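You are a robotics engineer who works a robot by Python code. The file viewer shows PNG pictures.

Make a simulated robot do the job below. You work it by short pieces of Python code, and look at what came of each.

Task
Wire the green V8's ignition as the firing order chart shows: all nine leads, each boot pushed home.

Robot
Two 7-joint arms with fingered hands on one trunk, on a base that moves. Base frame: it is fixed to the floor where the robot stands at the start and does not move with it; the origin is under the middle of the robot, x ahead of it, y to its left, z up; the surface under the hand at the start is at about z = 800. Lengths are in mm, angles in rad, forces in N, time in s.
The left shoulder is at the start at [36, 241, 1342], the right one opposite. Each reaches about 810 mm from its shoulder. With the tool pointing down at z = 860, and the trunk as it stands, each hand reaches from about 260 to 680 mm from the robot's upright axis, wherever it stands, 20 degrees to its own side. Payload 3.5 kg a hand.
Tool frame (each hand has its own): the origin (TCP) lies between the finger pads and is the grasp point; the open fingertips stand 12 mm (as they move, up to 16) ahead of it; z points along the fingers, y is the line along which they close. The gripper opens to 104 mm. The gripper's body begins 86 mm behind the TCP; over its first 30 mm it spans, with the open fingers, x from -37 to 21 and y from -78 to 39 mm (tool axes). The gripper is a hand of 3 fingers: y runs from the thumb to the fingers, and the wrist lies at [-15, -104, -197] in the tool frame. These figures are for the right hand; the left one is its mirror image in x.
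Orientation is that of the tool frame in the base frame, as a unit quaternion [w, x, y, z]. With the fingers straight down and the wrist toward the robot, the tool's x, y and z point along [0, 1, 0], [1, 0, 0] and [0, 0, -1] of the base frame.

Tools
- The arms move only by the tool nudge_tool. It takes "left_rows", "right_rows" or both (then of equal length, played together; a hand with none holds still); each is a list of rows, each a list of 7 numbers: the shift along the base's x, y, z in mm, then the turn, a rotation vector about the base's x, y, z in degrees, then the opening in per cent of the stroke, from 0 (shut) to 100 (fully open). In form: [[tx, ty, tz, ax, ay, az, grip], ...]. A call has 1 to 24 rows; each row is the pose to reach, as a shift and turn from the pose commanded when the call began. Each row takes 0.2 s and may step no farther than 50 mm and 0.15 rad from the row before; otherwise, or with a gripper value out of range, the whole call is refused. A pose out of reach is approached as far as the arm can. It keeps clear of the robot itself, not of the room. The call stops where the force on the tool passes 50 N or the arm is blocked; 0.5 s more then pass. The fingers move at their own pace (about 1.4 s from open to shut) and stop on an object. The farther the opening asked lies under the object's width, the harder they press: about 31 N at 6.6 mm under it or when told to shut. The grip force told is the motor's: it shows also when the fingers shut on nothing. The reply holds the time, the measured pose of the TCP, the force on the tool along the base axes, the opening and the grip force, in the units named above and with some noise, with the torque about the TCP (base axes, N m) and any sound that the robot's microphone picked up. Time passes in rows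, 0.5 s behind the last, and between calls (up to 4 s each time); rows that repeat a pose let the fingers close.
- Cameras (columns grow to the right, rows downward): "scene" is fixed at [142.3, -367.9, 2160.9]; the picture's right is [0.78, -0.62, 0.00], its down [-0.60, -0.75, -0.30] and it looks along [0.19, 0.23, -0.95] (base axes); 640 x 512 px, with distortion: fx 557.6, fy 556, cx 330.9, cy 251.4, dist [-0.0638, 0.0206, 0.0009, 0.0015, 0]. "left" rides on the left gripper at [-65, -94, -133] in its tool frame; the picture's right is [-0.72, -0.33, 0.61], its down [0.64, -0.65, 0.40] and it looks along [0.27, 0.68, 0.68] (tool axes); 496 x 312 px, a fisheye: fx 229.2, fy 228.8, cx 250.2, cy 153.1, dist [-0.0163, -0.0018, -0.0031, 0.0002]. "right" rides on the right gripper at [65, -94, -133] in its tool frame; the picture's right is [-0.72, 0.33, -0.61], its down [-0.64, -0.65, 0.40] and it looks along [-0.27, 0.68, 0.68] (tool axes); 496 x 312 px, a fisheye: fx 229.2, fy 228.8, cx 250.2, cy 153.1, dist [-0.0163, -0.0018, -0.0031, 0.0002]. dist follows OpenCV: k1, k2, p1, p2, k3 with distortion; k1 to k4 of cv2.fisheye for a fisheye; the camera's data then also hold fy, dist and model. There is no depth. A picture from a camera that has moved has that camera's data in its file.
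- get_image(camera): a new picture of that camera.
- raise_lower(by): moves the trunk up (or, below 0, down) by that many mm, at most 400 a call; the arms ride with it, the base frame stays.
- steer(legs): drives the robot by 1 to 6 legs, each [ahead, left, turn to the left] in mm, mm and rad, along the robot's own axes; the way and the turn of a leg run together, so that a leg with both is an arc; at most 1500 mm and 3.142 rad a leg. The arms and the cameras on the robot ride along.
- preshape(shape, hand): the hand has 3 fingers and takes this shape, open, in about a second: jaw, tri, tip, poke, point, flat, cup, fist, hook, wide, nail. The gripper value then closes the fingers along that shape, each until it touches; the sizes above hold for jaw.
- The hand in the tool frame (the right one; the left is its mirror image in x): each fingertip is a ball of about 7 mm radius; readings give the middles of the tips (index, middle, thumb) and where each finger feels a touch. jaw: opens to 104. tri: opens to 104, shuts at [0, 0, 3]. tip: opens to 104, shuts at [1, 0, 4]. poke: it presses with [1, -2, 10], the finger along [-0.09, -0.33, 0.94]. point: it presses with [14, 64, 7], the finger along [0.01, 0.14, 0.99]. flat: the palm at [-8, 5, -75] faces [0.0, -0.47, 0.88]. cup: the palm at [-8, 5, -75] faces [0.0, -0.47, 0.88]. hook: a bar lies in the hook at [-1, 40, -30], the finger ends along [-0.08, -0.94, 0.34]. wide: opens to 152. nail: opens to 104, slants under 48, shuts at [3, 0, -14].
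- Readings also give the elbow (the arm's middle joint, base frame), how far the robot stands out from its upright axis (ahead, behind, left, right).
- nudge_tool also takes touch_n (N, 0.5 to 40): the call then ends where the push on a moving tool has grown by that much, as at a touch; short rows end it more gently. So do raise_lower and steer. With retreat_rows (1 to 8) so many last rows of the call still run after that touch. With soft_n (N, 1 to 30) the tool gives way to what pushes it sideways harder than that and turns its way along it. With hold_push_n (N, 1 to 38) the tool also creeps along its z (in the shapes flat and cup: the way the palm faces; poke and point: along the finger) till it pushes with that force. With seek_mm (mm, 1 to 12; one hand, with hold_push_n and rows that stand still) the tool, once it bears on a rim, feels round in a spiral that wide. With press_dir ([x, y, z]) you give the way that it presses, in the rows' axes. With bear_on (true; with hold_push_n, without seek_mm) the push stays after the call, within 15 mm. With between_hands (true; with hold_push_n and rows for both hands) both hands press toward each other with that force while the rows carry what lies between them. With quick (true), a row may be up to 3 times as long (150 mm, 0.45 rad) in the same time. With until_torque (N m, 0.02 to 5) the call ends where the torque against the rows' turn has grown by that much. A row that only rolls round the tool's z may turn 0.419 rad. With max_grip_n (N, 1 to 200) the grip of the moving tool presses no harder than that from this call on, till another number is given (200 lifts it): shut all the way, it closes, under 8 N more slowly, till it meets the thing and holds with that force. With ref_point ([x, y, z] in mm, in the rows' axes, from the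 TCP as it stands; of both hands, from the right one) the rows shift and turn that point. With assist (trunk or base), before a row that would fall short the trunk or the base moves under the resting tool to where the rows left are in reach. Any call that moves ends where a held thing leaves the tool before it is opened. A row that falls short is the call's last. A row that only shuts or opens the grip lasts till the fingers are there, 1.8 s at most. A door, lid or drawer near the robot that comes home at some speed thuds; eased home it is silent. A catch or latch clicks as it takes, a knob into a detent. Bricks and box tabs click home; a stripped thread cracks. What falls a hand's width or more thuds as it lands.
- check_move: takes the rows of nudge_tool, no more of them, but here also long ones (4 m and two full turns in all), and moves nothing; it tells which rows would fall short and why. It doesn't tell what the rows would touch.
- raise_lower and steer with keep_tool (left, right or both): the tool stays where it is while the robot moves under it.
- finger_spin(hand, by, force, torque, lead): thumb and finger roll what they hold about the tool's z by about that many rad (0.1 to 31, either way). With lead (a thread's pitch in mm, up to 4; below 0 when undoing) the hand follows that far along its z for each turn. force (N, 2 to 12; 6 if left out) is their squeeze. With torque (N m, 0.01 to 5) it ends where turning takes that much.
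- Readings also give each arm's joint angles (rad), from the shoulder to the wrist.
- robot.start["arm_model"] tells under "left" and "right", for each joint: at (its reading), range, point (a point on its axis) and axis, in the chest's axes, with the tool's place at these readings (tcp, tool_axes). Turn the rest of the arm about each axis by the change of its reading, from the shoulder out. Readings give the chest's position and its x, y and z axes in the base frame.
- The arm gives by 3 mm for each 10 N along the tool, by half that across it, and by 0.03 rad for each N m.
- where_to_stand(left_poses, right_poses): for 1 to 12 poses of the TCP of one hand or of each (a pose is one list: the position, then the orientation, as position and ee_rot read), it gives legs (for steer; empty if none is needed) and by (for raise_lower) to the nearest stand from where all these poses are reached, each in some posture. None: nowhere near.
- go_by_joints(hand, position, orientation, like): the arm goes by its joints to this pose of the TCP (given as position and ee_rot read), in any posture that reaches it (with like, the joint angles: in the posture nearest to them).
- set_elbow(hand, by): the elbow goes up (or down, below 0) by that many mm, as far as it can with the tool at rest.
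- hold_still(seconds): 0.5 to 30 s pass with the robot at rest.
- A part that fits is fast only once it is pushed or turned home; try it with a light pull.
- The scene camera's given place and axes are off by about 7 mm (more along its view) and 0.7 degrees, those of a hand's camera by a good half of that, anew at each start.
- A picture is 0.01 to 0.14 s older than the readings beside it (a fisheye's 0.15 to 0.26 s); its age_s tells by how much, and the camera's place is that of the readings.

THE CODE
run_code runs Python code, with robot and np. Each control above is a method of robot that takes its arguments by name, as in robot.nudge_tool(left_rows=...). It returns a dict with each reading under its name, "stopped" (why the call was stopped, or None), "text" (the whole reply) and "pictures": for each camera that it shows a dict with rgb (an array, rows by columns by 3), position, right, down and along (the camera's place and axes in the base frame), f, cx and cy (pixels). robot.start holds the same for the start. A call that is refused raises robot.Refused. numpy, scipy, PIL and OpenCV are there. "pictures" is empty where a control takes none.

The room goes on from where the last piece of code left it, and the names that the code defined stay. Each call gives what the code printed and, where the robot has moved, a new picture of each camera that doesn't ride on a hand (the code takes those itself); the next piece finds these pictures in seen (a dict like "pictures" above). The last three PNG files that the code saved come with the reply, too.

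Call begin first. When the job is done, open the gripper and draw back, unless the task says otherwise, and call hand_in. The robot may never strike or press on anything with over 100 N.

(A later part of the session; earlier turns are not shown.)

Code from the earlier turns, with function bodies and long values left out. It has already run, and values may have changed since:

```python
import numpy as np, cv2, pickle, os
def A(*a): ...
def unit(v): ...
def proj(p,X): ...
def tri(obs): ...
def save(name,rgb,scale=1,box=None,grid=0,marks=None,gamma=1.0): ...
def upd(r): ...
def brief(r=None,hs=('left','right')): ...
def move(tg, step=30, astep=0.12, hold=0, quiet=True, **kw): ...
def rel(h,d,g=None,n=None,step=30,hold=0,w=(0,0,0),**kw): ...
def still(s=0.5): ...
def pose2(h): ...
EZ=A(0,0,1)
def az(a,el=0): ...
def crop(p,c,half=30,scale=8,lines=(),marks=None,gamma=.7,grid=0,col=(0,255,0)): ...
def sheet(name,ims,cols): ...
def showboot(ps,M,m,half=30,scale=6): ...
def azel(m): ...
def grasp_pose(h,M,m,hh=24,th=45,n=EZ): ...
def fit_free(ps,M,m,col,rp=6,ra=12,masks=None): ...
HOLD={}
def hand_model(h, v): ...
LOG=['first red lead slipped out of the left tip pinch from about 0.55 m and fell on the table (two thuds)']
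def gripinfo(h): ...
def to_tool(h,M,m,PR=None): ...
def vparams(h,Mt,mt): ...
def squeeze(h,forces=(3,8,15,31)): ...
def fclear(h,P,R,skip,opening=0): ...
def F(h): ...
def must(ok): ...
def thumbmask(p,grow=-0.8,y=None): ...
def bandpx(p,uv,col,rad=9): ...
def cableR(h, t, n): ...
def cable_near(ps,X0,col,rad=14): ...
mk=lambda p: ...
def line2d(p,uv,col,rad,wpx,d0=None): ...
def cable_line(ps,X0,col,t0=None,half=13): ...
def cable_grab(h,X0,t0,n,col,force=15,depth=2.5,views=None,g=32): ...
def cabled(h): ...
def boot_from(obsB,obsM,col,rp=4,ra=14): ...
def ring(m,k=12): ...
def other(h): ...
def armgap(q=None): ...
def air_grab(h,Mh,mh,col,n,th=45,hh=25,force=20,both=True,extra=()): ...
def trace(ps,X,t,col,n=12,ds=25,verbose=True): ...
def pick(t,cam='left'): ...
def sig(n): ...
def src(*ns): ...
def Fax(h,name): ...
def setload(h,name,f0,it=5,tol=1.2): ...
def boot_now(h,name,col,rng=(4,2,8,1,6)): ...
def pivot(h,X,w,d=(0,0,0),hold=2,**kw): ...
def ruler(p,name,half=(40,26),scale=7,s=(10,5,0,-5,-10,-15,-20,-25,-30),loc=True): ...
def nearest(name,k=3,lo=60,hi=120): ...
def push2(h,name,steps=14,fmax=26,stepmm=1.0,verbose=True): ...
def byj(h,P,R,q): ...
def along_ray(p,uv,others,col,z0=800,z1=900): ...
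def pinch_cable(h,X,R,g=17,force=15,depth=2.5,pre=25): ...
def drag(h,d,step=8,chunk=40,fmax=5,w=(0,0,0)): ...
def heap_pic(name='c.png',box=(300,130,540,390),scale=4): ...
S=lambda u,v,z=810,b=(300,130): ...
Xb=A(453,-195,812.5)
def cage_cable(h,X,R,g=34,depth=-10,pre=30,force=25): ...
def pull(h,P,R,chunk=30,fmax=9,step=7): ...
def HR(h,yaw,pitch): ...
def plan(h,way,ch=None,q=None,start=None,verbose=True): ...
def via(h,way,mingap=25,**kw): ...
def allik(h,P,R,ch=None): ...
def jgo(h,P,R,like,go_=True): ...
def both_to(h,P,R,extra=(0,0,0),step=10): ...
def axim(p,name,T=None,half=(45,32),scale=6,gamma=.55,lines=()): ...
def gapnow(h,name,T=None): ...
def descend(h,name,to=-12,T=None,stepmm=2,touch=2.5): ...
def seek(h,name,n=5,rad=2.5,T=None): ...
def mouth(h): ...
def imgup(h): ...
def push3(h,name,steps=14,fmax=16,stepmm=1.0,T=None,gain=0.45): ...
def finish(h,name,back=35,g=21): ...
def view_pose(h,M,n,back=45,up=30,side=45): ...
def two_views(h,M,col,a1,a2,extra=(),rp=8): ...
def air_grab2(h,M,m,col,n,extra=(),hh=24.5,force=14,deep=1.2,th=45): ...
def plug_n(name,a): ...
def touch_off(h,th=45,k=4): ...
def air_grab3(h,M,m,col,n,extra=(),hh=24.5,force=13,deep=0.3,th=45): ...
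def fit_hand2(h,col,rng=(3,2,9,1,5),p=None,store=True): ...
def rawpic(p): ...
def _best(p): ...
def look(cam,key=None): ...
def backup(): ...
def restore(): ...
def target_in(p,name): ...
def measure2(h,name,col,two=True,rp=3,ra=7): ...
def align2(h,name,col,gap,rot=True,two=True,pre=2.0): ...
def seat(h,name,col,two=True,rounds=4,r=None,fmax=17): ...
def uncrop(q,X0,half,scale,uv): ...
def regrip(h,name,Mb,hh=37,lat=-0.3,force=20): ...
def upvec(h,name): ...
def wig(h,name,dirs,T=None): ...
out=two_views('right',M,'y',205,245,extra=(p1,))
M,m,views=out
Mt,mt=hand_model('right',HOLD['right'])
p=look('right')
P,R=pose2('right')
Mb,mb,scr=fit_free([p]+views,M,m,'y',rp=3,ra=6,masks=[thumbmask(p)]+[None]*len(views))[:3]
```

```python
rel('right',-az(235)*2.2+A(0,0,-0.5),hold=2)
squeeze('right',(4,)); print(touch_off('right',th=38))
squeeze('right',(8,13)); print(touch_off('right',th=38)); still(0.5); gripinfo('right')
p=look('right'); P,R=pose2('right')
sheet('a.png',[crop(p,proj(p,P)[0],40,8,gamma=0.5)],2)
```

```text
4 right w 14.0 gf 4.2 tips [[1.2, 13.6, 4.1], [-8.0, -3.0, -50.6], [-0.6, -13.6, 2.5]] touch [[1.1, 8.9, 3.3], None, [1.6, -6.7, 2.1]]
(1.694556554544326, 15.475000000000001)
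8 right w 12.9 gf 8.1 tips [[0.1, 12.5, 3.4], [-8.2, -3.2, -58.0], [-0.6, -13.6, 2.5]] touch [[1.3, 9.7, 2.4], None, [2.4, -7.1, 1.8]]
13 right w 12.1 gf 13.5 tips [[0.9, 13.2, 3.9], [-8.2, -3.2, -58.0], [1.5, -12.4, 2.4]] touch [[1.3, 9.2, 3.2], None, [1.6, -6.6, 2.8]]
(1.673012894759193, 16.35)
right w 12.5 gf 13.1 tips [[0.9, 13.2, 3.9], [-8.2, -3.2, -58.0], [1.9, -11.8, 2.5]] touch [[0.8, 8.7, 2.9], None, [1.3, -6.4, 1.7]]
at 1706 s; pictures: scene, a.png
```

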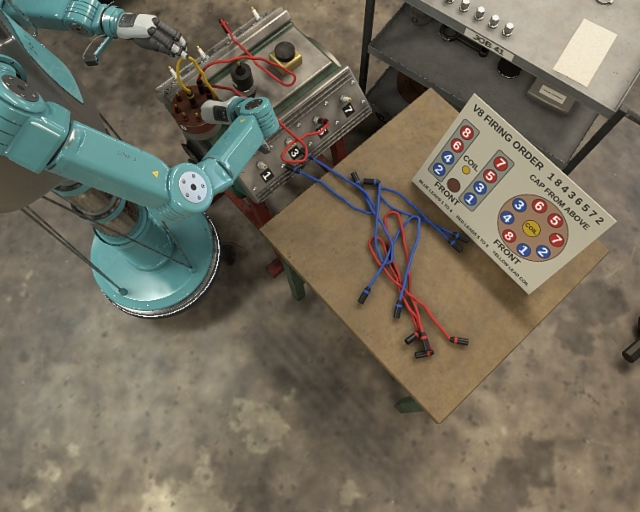

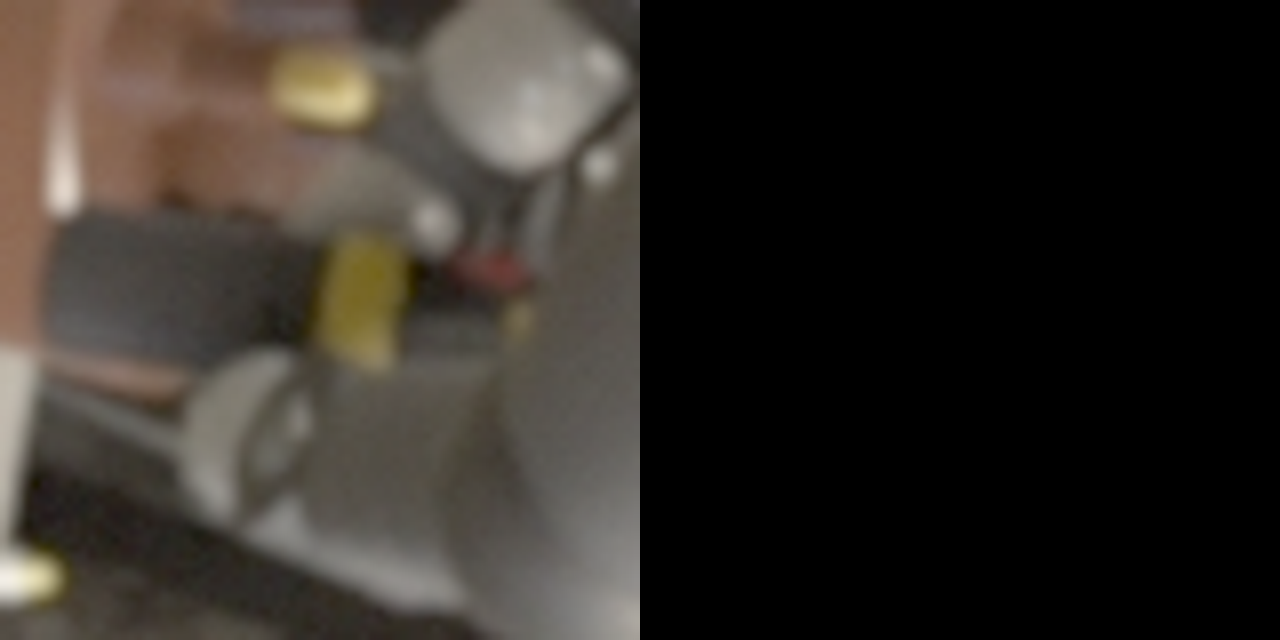

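```python
rel('right',(4,-4,20),step=6)
rel('left',(0,0,0),g=100,hold=6,max_grip_n=200)
Pl,Rl=pose2('left')
r=rel('left',unit(-Rl[:,2]+0.25*EZ)*70,n=7,touch_n=4); print(r['stopped']); still(0.7); brief()
p=look('right'); pl=look('left'); save('b.png',np.hstack([pl['rgb'],p['rgb']]),2)
```

```text
None
L [ 323.6  455.7 1213. ] F [-0.5, 1.0, -0.1] T [0.02, 0.03, -0.04] w 94.4 gf 0.2 q [0.035, 0.485, -0.815, 2.251, 0.225, -0.335, 0.127]
R [ 388.   366.  1004.1] F [-0.5, -0.3, -0.2] T [-0.01, 0.0, -0.02] w 12.8 gf 12.7 q [0.518, 0.656, -0.932, 1.293, -1.225, 1.15, 0.412]
  t 1717.7 stopped None base [-5.1, 497.0, 0.012] chest [1.9, 495.0, 1472.6] {'left_mean force': [-0.09, 0.12, 0.21], 'right_mean force': [-0.01, 0.07, -0.41], 'right_touch': [[0.9, 9.1, 3.0], None, [2.2, -7.2, 1.7]]}
at 1719 s; pictures: scene, b.png
```

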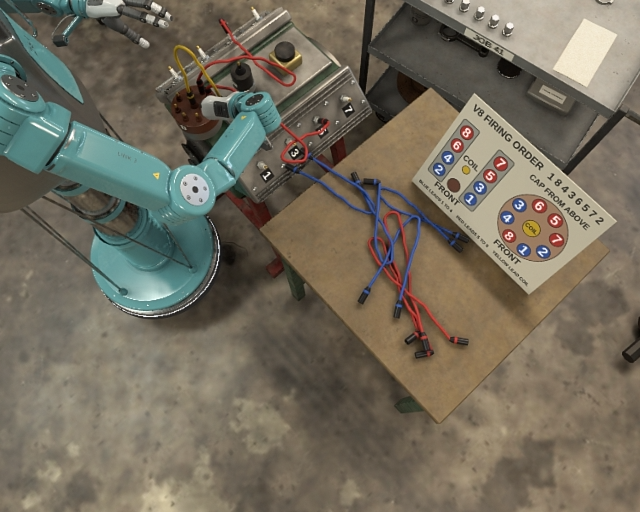

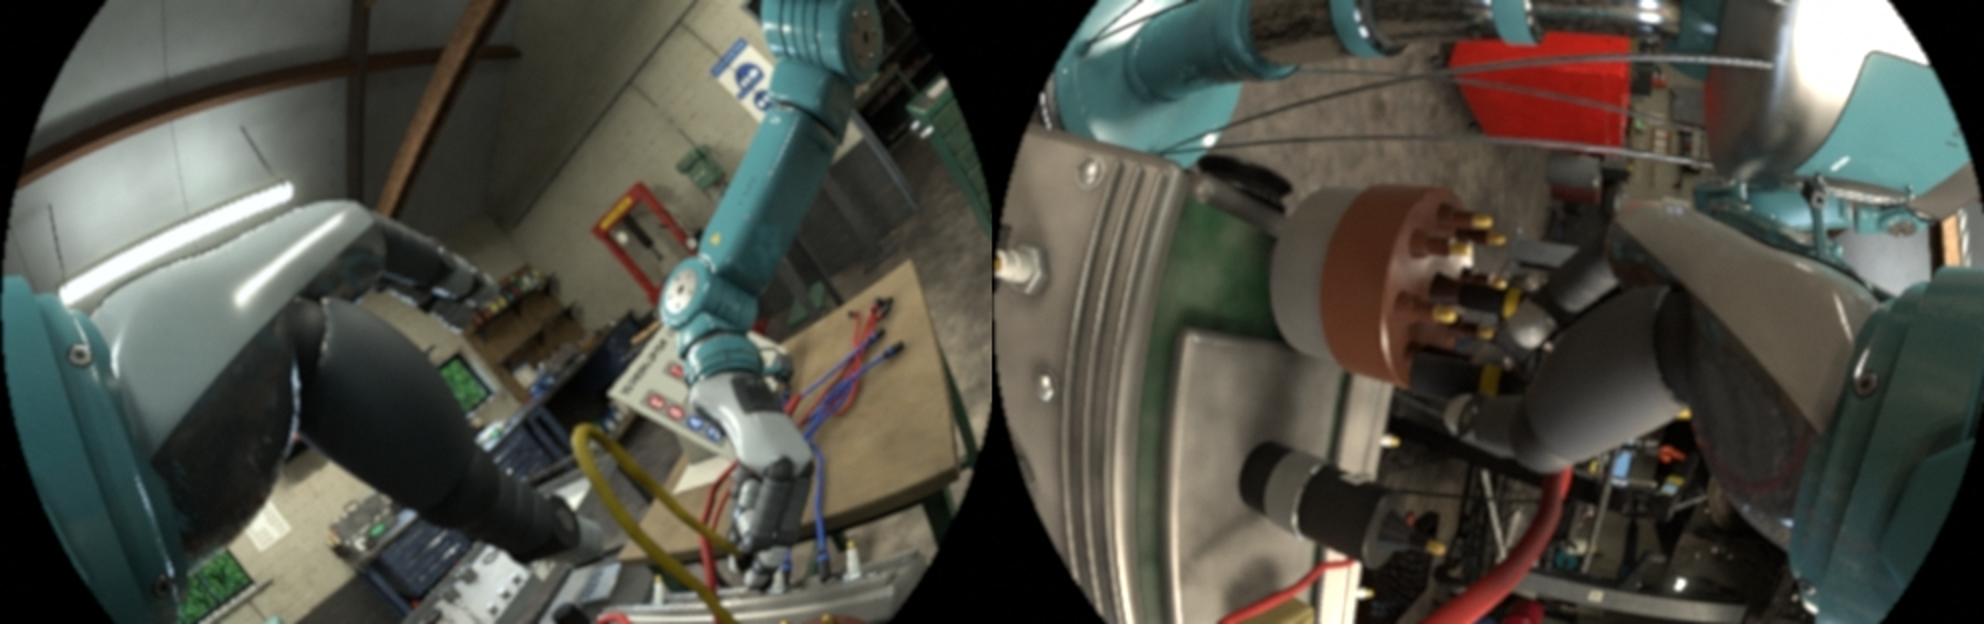

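```python
P,R=pose2('right')
HOLD['right']=A(24.5,-1.5,38,0.8,0)
pull('right',P+A(-8,-12,45),R,chunk=22,fmax=3)
p1=look('right')
P,R=pose2('right')
pull('right',P+A(0,0,45),R,chunk=22,fmax=3); still(0.5)
p=look('right'); pl=look('left'); save('b.png',np.hstack([p1['rgb'],p['rgb']]),2); save('c.png',pl['rgb'],2); gripinfo('right')
```

```text
[ 387.  361. 1022.] [-0.3 -0.1 -0.2] [-0.   0.1  0.1] sp 17.0  100
[ 385.  360. 1035.] [-0.1 -0.4 -0. ] [ 0.1 -0.1  0. ] sp 17.0  113
[ 382.  354. 1051.] [-0.1 -0.3 -0.3] [ 0.1 -0.4  0.2] sp 17.4  129
STOPPED: stopped in row 5 (right hand): the held thing left the tool; the commanded pose is now the measured one
[ 384.  353. 1067.] [ 0.  -0.1 -0.2] [ 0.2 -0.  -0.6] sp 9.7  145
right w 0.0 gf 12.9 tips [[0.7, 4.8, 4.0], [-8.5, -3.3, -51.5], [0.7, -2.8, 2.3]] touch None
at 1729 s; pictures: scene, b.png, c.png
```

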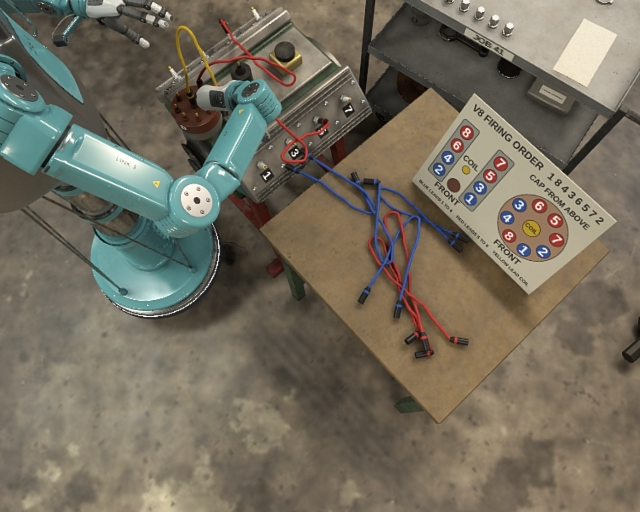

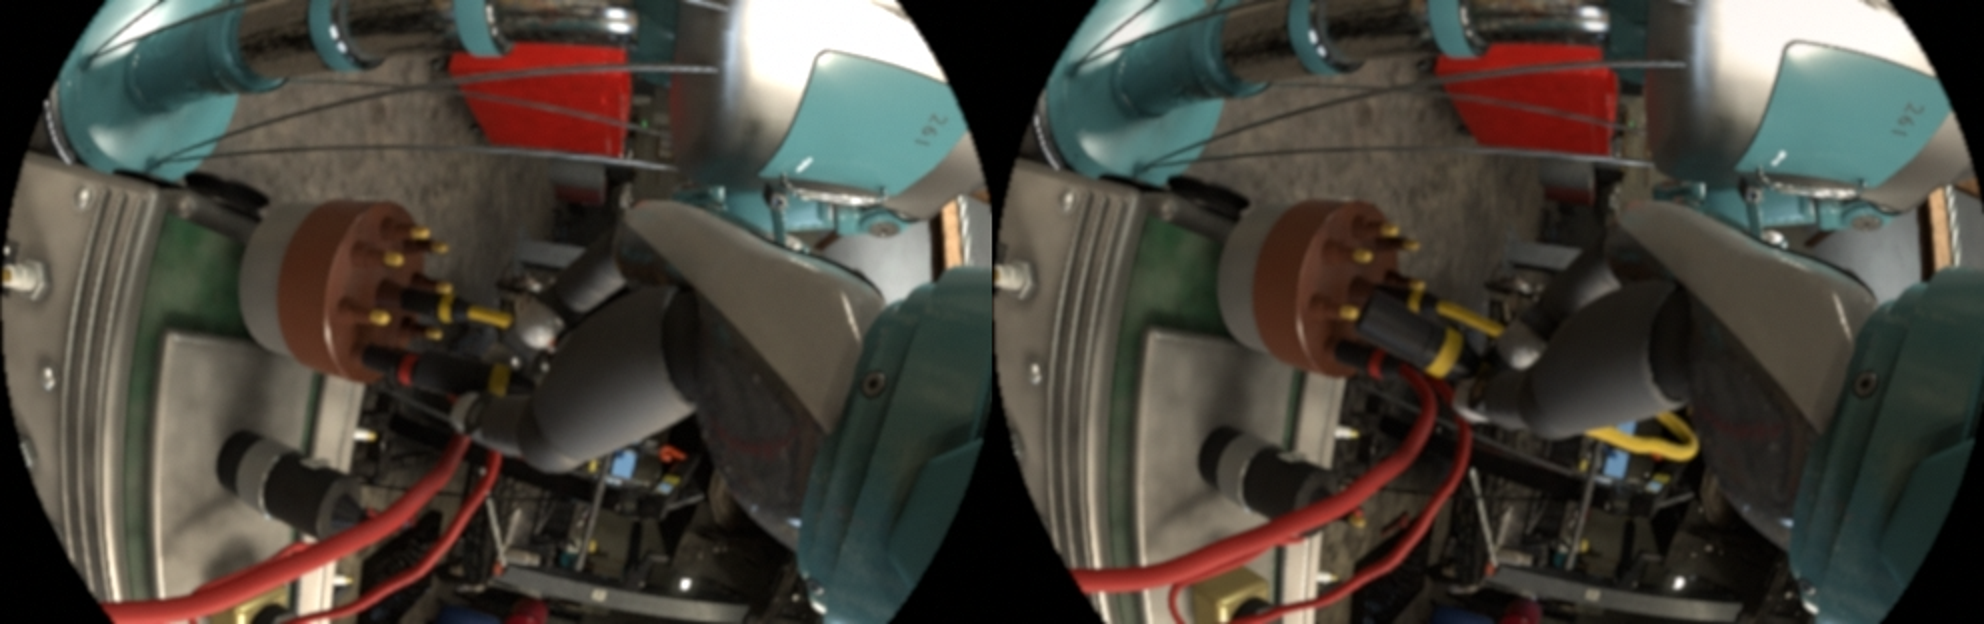

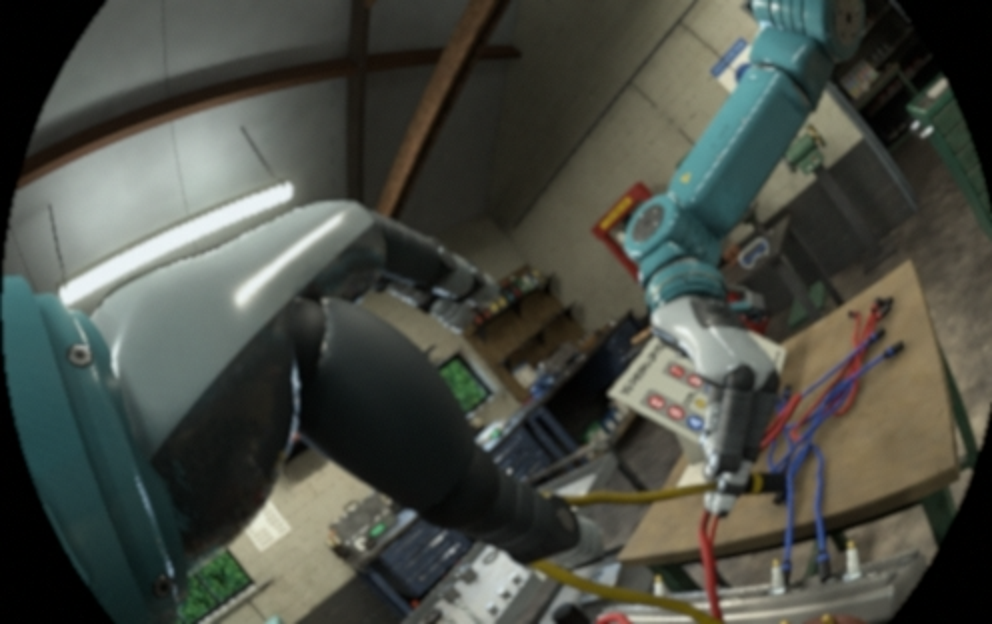

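```python
LOG.append('second yellow boot popped inward from the right pinch and came to rest on the fingers (no fall)')
still(1.0); p=look('right'); pl=look('left'); sc=look('scene')
save('b.png',p['rgb'],3,box=(120,90,400,290),grid=20,gamma=0.7); save('c.png',pl['rgb'],3,box=(220,160,440,312),grid=20,gamma=0.7); save('a.png',sc['rgb'],7,box=(160,15,270,135),grid=10); brief()
```

```text
L [ 323.6  455.7 1213. ] F [0.4, -1.0, 0.2] T [0.0, -0.02, -0.01] w 94.4 gf 0.0 q [0.035, 0.485, -0.815, 2.251, 0.225, -0.335, 0.127]
R [ 383.5  353.  1065.9] F [-0.3, -0.3, 1.4] T [0.0, 0.01, 0.0] w 0.0 gf 13.1 q [0.541, 0.798, -0.904, 1.531, -1.197, 1.164, 0.581]
  t 1732.3 stopped None base [-5.1, 497.0, 0.012] chest [1.9, 495.0, 1472.6] {'left_mean force': [-0.09, -0.13, -0.01], 'right_mean force': [-0.16, 0.17, 0.21]}
at 1734 s; pictures: scene, b.png, c.png, a.png
```

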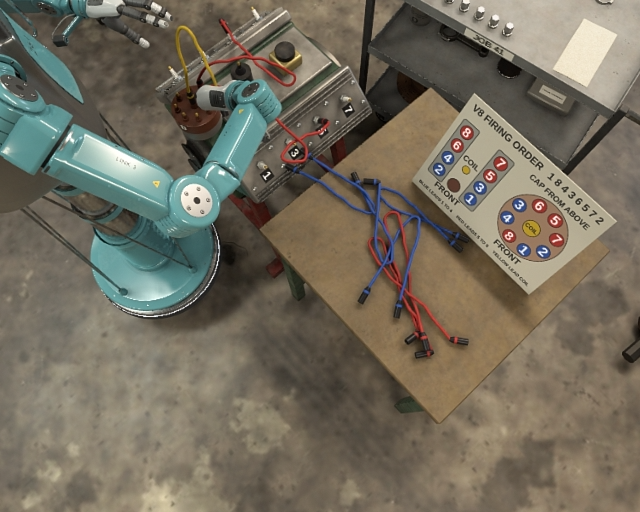

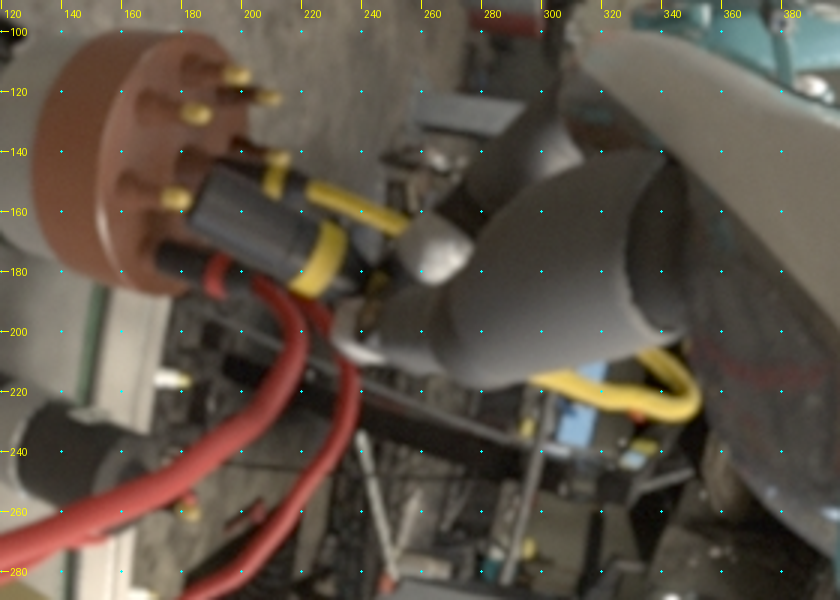

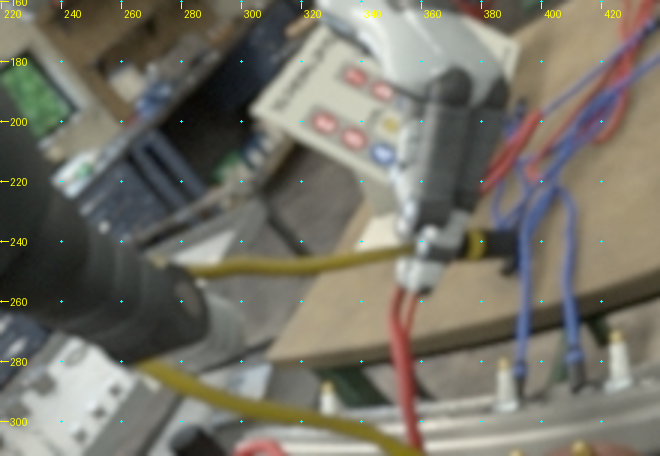

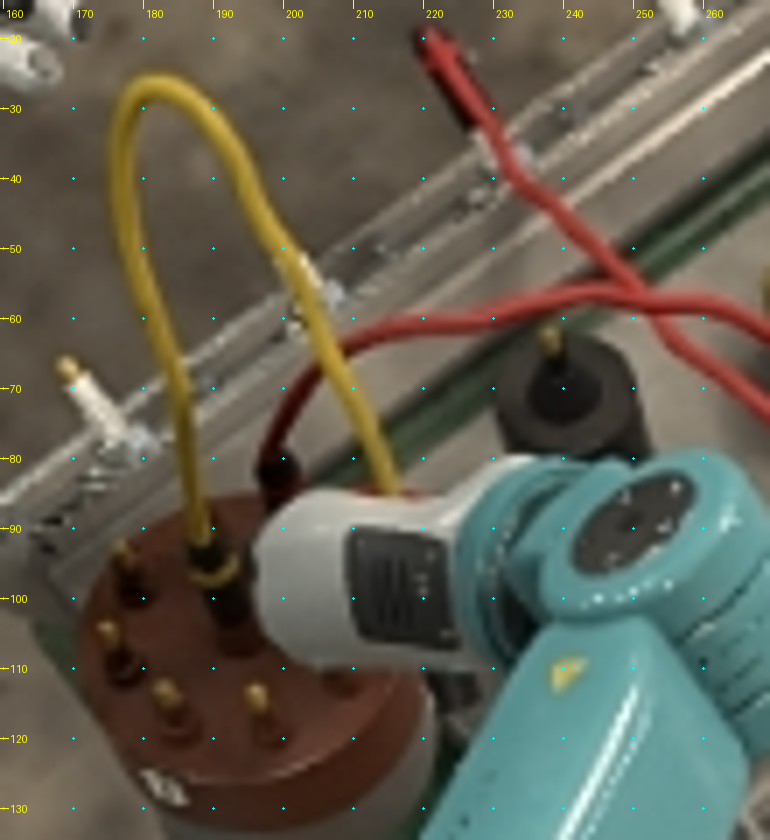

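```python
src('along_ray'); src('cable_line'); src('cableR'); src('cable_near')
for uv in [(215,84),(210,73),(206,64),(200,52),(195,42),(190,31),(181,26.5),(177,45)]:
    print(uv, along_ray(sc,uv,[pl,p],'y',1040,1250))
print(tri([(p,(226,176)),(pl,(379,240.5))]))
print(tri([(p,(351,223)),(sc,(181,26.5))]))
```

```text
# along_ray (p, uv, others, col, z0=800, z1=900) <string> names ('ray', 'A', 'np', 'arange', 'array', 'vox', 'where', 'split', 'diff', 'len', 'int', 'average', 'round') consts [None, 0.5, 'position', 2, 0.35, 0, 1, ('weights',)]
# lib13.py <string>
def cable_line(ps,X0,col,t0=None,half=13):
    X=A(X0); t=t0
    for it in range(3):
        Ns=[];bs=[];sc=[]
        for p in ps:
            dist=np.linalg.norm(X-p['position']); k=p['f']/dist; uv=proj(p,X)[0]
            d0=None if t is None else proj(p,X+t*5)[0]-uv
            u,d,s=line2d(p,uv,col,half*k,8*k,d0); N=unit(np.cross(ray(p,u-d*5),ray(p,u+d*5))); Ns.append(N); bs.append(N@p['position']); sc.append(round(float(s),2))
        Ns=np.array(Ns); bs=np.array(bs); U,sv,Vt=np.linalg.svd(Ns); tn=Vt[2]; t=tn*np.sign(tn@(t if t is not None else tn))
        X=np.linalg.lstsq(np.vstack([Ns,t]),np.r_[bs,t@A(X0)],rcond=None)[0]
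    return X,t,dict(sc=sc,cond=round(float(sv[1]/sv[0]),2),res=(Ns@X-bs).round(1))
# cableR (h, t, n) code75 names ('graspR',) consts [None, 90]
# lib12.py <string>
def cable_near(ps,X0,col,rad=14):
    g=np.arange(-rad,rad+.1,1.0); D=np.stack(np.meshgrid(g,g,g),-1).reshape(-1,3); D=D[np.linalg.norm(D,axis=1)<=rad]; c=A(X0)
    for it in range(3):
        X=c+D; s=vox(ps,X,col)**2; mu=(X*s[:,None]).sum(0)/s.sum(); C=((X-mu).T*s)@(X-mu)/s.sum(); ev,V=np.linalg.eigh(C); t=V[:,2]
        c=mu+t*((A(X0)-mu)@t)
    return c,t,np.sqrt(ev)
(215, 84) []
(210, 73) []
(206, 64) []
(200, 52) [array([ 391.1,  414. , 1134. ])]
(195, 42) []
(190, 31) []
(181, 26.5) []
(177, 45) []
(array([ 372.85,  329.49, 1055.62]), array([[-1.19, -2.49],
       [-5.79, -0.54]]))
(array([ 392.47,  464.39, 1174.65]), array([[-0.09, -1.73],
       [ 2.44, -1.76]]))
at 1734 s; pictures: none, as the robot has not moved
```

```python
Xa,ta,info=cable_line([sc,p],A(392,464,1175),'y',t0=A(-1,0.3,0),half=9); print(Xa,ta,info)
Rl=cableR('left',unit(A(1,-0.3,0)),unit(A(-0.1,0.55,0.8))); Rl2=cableR('left',-unit(A(1,-0.3,0)),unit(A(-0.1,0.55,0.8)))
print(pose2('left')[1].round(2)); print(Rl.round(2)); print(Rl2.round(2)); print(HR('left',-75,45).round(2))
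```

```text
[ 390.39  461.94 1168.48] [-0.46  0.87 -0.16] {'sc': [0.93, 0.64], 'cond': 1.0, 'res': array([ 0., -0.])}
[[ 0.8   0.37  0.47]
 [ 0.6  -0.5  -0.63]
 [ 0.    0.79 -0.62]]
[[-0.96  0.24 -0.15]
 [ 0.29  0.81 -0.51]
 [-0.   -0.53 -0.85]]
[[ 0.96 -0.24 -0.15]
 [-0.29 -0.81 -0.51]
 [-0.    0.53 -0.85]]
[[ 0.97  0.18  0.18]
 [ 0.26 -0.68 -0.68]
 [ 0.    0.71 -0.71]]
at 1734 s; pictures: none, as the robot has not moved
```

```python
t=unit(A(-0.38,0.9,-0.15))
for nn in [(-0.6,-0.1,0.8),(-0.45,0.0,0.9),(-0.8,-0.2,0.6)]:
    n=unit(A(*nn)-t*(A(*nn)@t))
    Rl=cableR('left',t,n); 
    if Rl[2,1]<0: Rl=cableR('left',-t,n)
    print(n.round(2), Rl[:,1].round(2), end=' '); plan('left',[(Xa-Rl[:,2]*70+A(0,20,20),Rl),(Xa-Rl[:,2]*35,Rl),(Xa+Rl[:,2]*8,Rl)])
```

```text
[-0.59 -0.12  0.8 ] [0.71 0.4  0.58] left path: margin 0.07 clear 217 armgap 64 [ 0.1 -0.2 -1.   1.7 -1.3 -1.5  1.3]
[-0.43 -0.03  0.9 ] [0.81 0.41 0.41] left path: margin 0.04 clear 236 armgap 87 [ 0.1 -0.2 -1.   1.8 -1.  -1.6  1.2]
[-0.77 -0.23  0.59] [0.51 0.35 0.79] left path: margin 0.08 clear 181 armgap 32 [ 0.  -0.3 -1.   1.5  1.5  1.4 -1.6]
at 1734 s; pictures: none, as the robot has not moved
```

```python
for yaw,pitch in [(0,30),(-10,30),(0,20),(10,20),(-10,40)]:
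    Rl=HR('left',yaw,pitch); print(yaw,pitch,end=' '); plan('left',[(Xa-Rl[:,2]*70+A(0,20,20),Rl),(Xa-Rl[:,2]*35,Rl),(Xa+Rl[:,2]*8,Rl)])
```

```text
0 30 left path: margin 0.12 clear 233 armgap 102 [ 0.1 -0.1 -1.   2.  -0.9 -1.3  0.8]
-10 30 left path: margin 0.10 clear 235 armgap 121 [ 0.1 -0.  -0.9  2.  -0.7 -1.1  0.7]
0 20 left path: margin 0.12 clear 241 armgap 112 [ 0.2 -0.1 -0.9  2.  -0.7 -1.5  0.8]
10 20 left path: margin 0.05 clear 241 armgap 97 [ 0.2 -0.2 -1.   1.9 -0.8 -1.6  0.9]
-10 40 left path: margin 0.12 clear 215 armgap 113 [-0.1 -0.  -0.8  2.  -0.9 -0.8  0.8]
at 1734 s; pictures: none, as the robot has not moved
```

```python
Rl=HR('left',-5,35)
via('left',[(Xa-Rl[:,2]*75+A(0,15,15),Rl)],g=40)
via('left',[(Xa-Rl[:,2]*45,Rl)]); still(0.6)
pl=look('left'); p=look('right'); sc=look('scene')
Xb,tb,info=cable_line([pl,p],Xa,'y',t0=t,half=9); print(Xb,tb,info)
save('b.png',pl['rgb'],3,box=(140,100,400,312),marks=proj(pl,np.array([Xa,Xb,Xb+10*tb])))
```

```text
left path: margin 0.13 clear 276 armgap 184 [-0.2 -0.2 -0.9  2.3 -1.  -1.2  0.4]
  off left 7.0 mm 8.1 deg
ABORT ["left hand out of reach, approached as far as the arm can: row 3 (row 3: the arm would meet the robot's body; short by 7.0 mm and 0.14 rad)"]
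Traceback (most recent call last):
  File "code256", line 2, in <module>
    via('left',[(Xa-Rl[:,2]*75+A(0,15,15),Rl)],g=40)
    ~~~^^^^^^^^^^^^^^^^^^^^^^^^^^^^^^^^^^^^^^^^^^^^^
  File "code65", line 5, in must
    if ok is False or (isinstance(ok,dict) and ok.get('stopped')): raise Halt('stopped')
                                                                   ^^^^^^^^^^^^^^^^^^^^^
Halt: stopped
at 1737 s; pictures: scene
```

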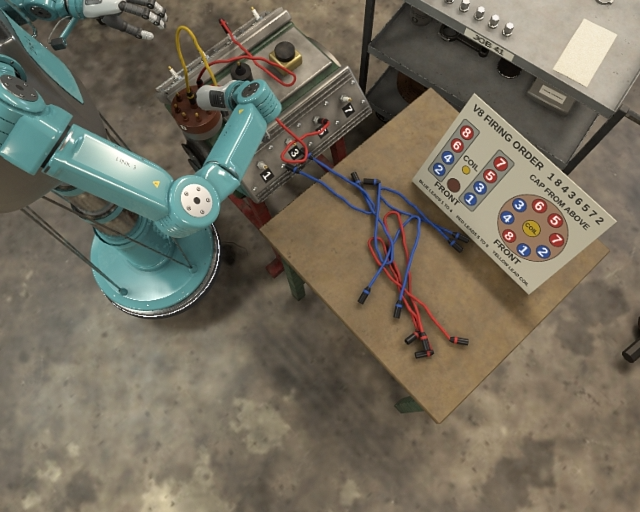

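```python
r=upd(robot.steer(legs=[[-70.,-30.,0.]],keep_tool='both')); print(r['stopped']); still(0.6); brief()
via('left',[(Xa-Rl[:,2]*50,Rl)],g=40); still(0.6)
pl=look('left'); p=look('right'); sc=look('scene')
Xb,tb,info=cable_line([pl,p],Xa,'y',t0=t,half=9); print(Xb,tb,info)
save('b.png',pl['rgb'],3,box=(140,100,400,312),marks=proj(pl,np.array([Xa,Xb,Xb+10*tb])))
```

```text
None
L [ 330.   459.9 1220.3] F [-1.1, -0.5, -0.8] T [0.01, -0.02, -0.02] w 41.1 gf 0.0 q [0.124, 0.438, -0.684, 2.175, 0.272, -0.454, 0.171]
R [ 383.2  354.7 1066.3] F [0.7, 0.2, 0.0] T [0.01, 0.0, 0.01] w 0.0 gf 13.0 q [0.724, 0.572, -0.939, 1.189, -1.22, 1.262, 0.532]
  t 1740.3 stopped None base [-71.3, 462.4, 0.017] chest [-68.9, 466.0, 1470.5] {'left_mean force': [0.26, -0.3, -0.32], 'right_mean force': [-0.15, 0.13, -0.05]}
left path: margin 0.27 clear 275 armgap 158 [ 0.  -0.1 -0.7  2.1 -0.7 -1.1  0.5]
[ 392.04  462.48 1169.21] [-0.31  0.95 -0.02] {'sc': [0.8, 0.64], 'cond': 0.58, 'res': array([-0., -0.])}
at 1743 s; pictures: scene, b.png
```

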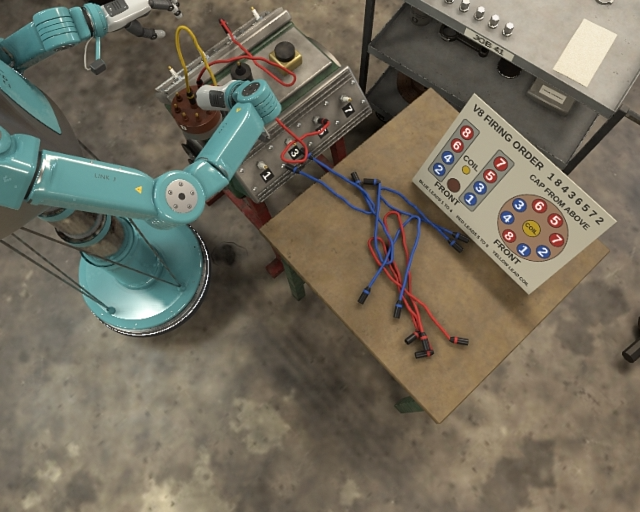

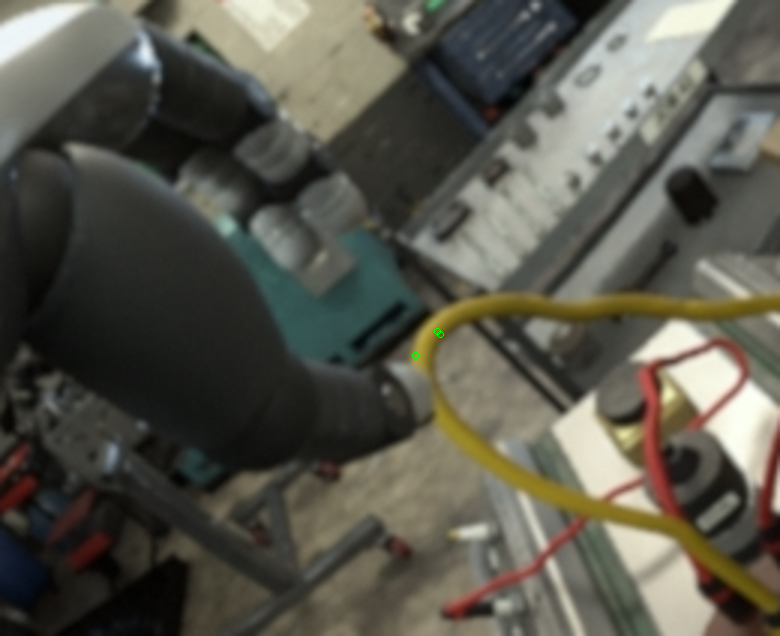

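```python
cage_cable('left',Xb-5*tb,Rl,g=34,depth=-5,pre=30,force=20); gripinfo('left')
pl=look('left'); p=look('right'); save('b.png',np.hstack([pl['rgb'],p['rgb']]),2)
```

```text
off aim [-0.7  0.2 -2. ] [-1.6  0.4  0.5]
20 left w 0.0 gf 19.8 tips [[-5.9, 3.3, 4.6], [11.8, -0.2, 4.5], [0.3, -7.1, 3.6]] touch None
left tip spread 8.6 gf 19.8
left w 0.0 gf 19.9 tips [[-6.0, 3.5, 4.6], [10.9, -5.5, 2.2], [-0.1, -7.5, 3.1]] touch None
at 1751 s; pictures: scene, a.png, b.png
```

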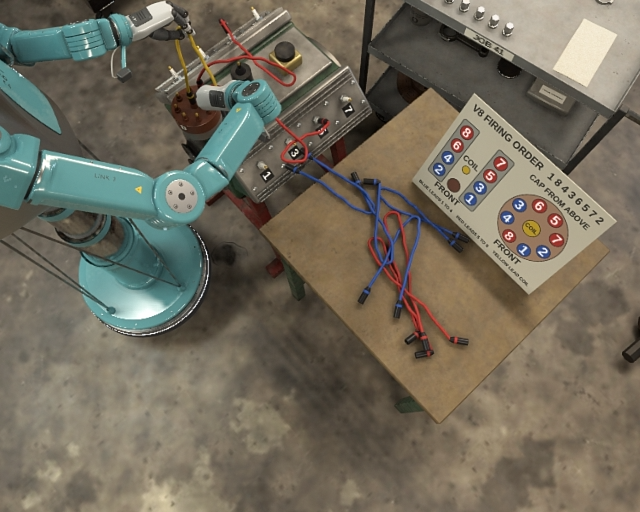

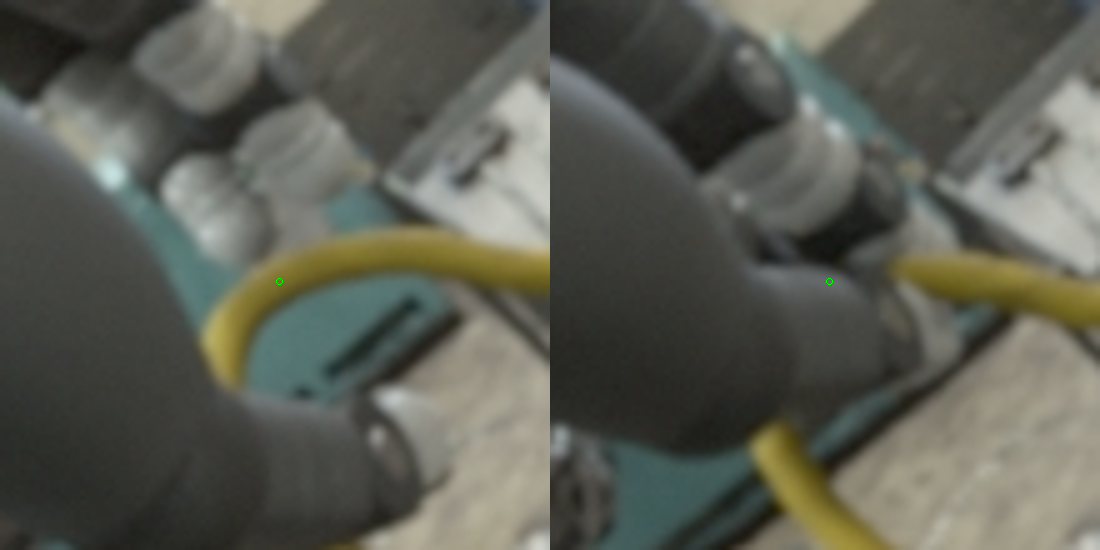

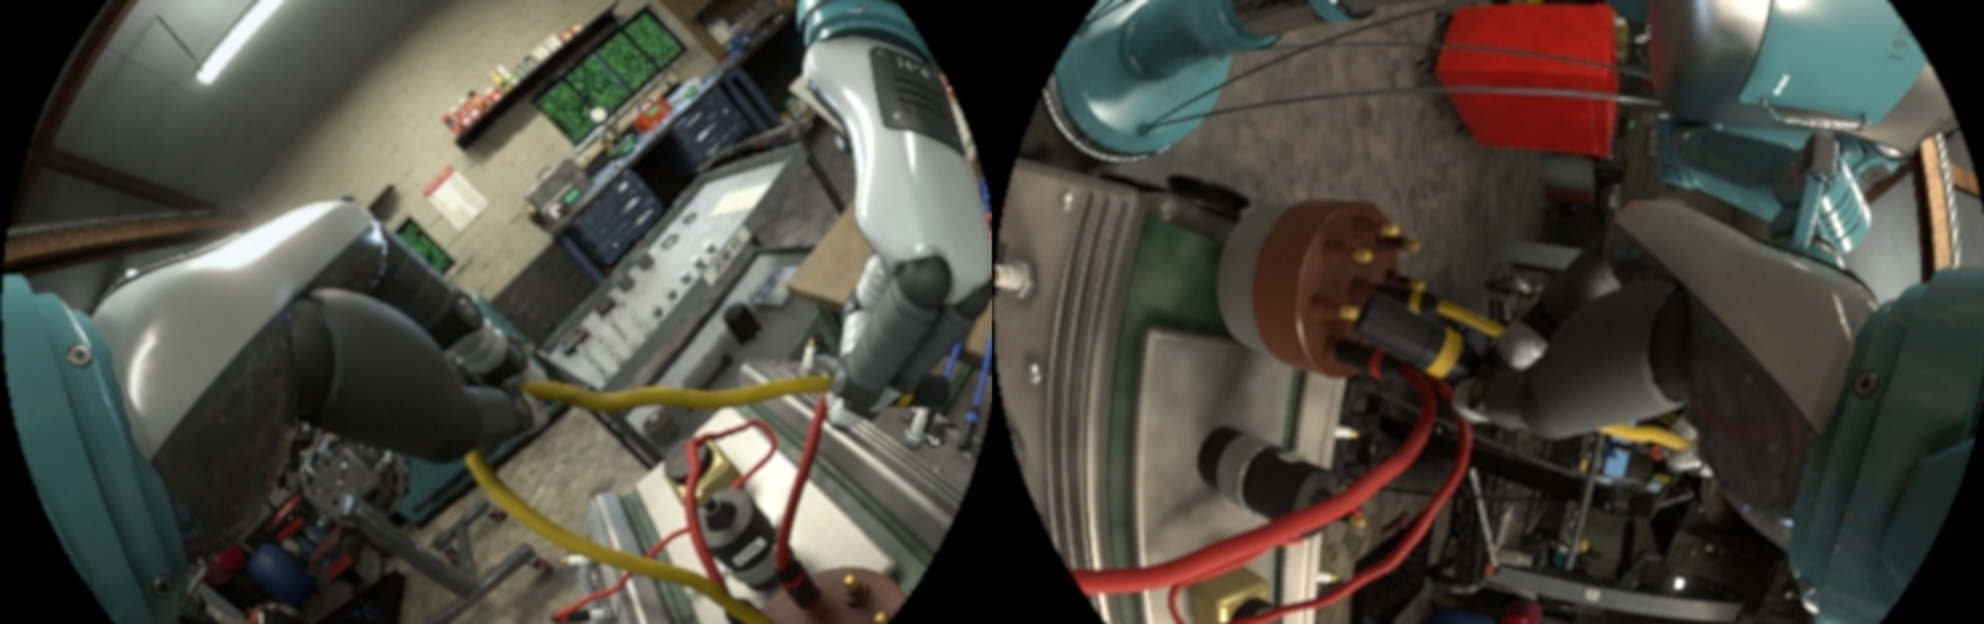

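```python
Pl,Rl=pose2('left'); P,R=pose2('right')
for k in range(2):
    r=move({'left':(Pl+A(-8,-35,0)*(k+1)/2,Rl,0),'right':(P+A(0,-6,-22)*(k+1)/2,R,0)},step=6,hold=1); print(F('left'),F('right'))
rel('right',(0,0,0),g=60,hold=5,max_grip_n=200); still(0.8)
pl=look('left'); p=look('right'); save('b.png',np.hstack([pl['rgb'],p['rgb']]),2)
```

```text
[0.4 1.1 1.8] [-0.9 -1.8  0.7]
[-0.2  1.5  2.4] [-0.7 -1.6  0.9]
at 1756 s; pictures: scene, b.png
```

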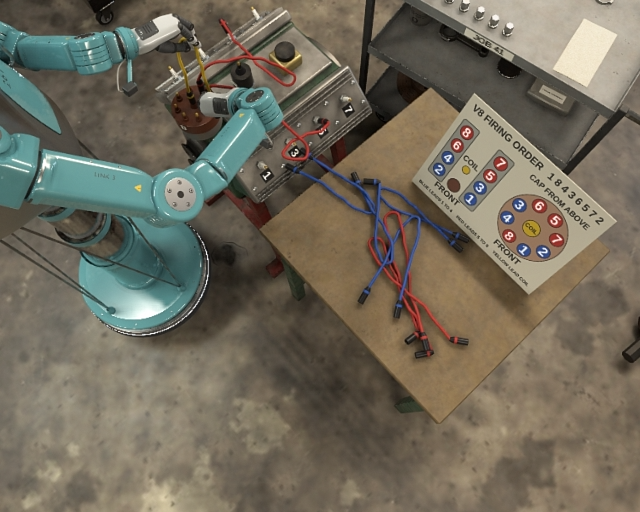

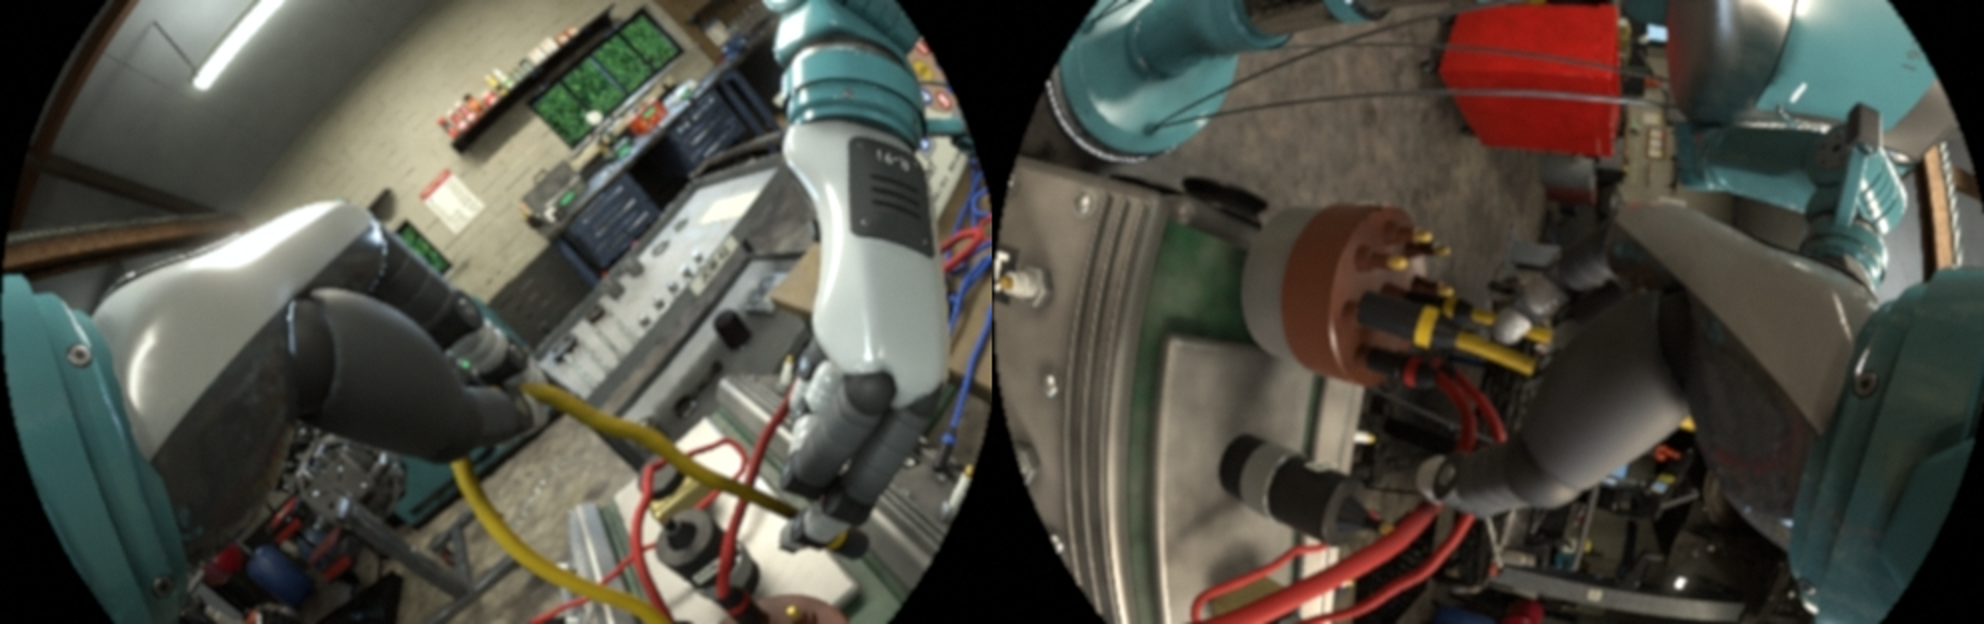

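```python
P,R=pose2('right')
rel('right',-R[:,2]*25,g=34,n=5); rel('right',-R[:,2]*25+A(0,0,-5),g=30,n=4); still(0.8)
pl=look('left'); p=look('right'); save('b.png',np.hstack([pl['rgb'],p['rgb']]),2)
```

```text
at 1760 s; pictures: scene, b.png
```

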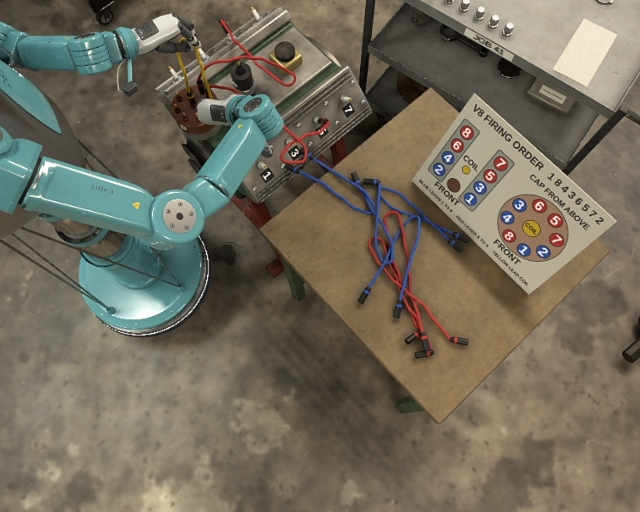

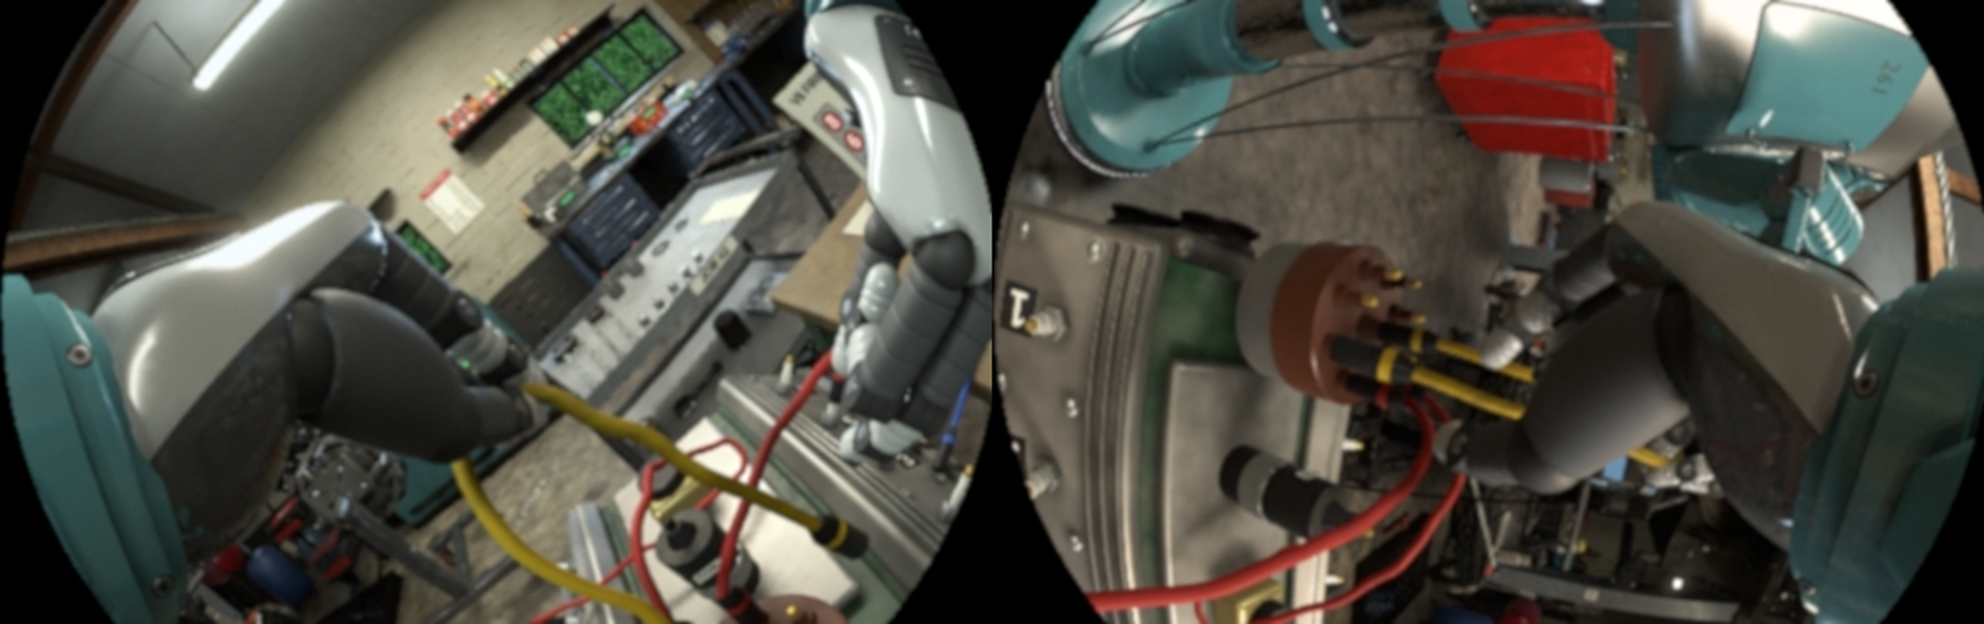

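```python
B,e=tri([(pl,bandpx(pl,(420,268),'y')),(p,bandpx(p,((1388-992)/2,182),'y'))]); print(B,e)
m0=unit(A(-0.1,-0.3,-1))
Mb,mb,scr=fit_free([pl,p],B+m0*30,m0,'y',rp=7,ra=18)[:3]; print(Mb,azel(mb),scr)
sheet('a.png',showboot([pl,p],Mb,mb,half=30,scale=9),2)
```

```text
[ 359.8   356.67 1009.11] [[-3.65 -2.57]
 [-1.43 -3.82]]
[358.93 350.25 981.54] (259.3, -73.8) 25.52393260358605
at 1760 s; pictures: a.png
```

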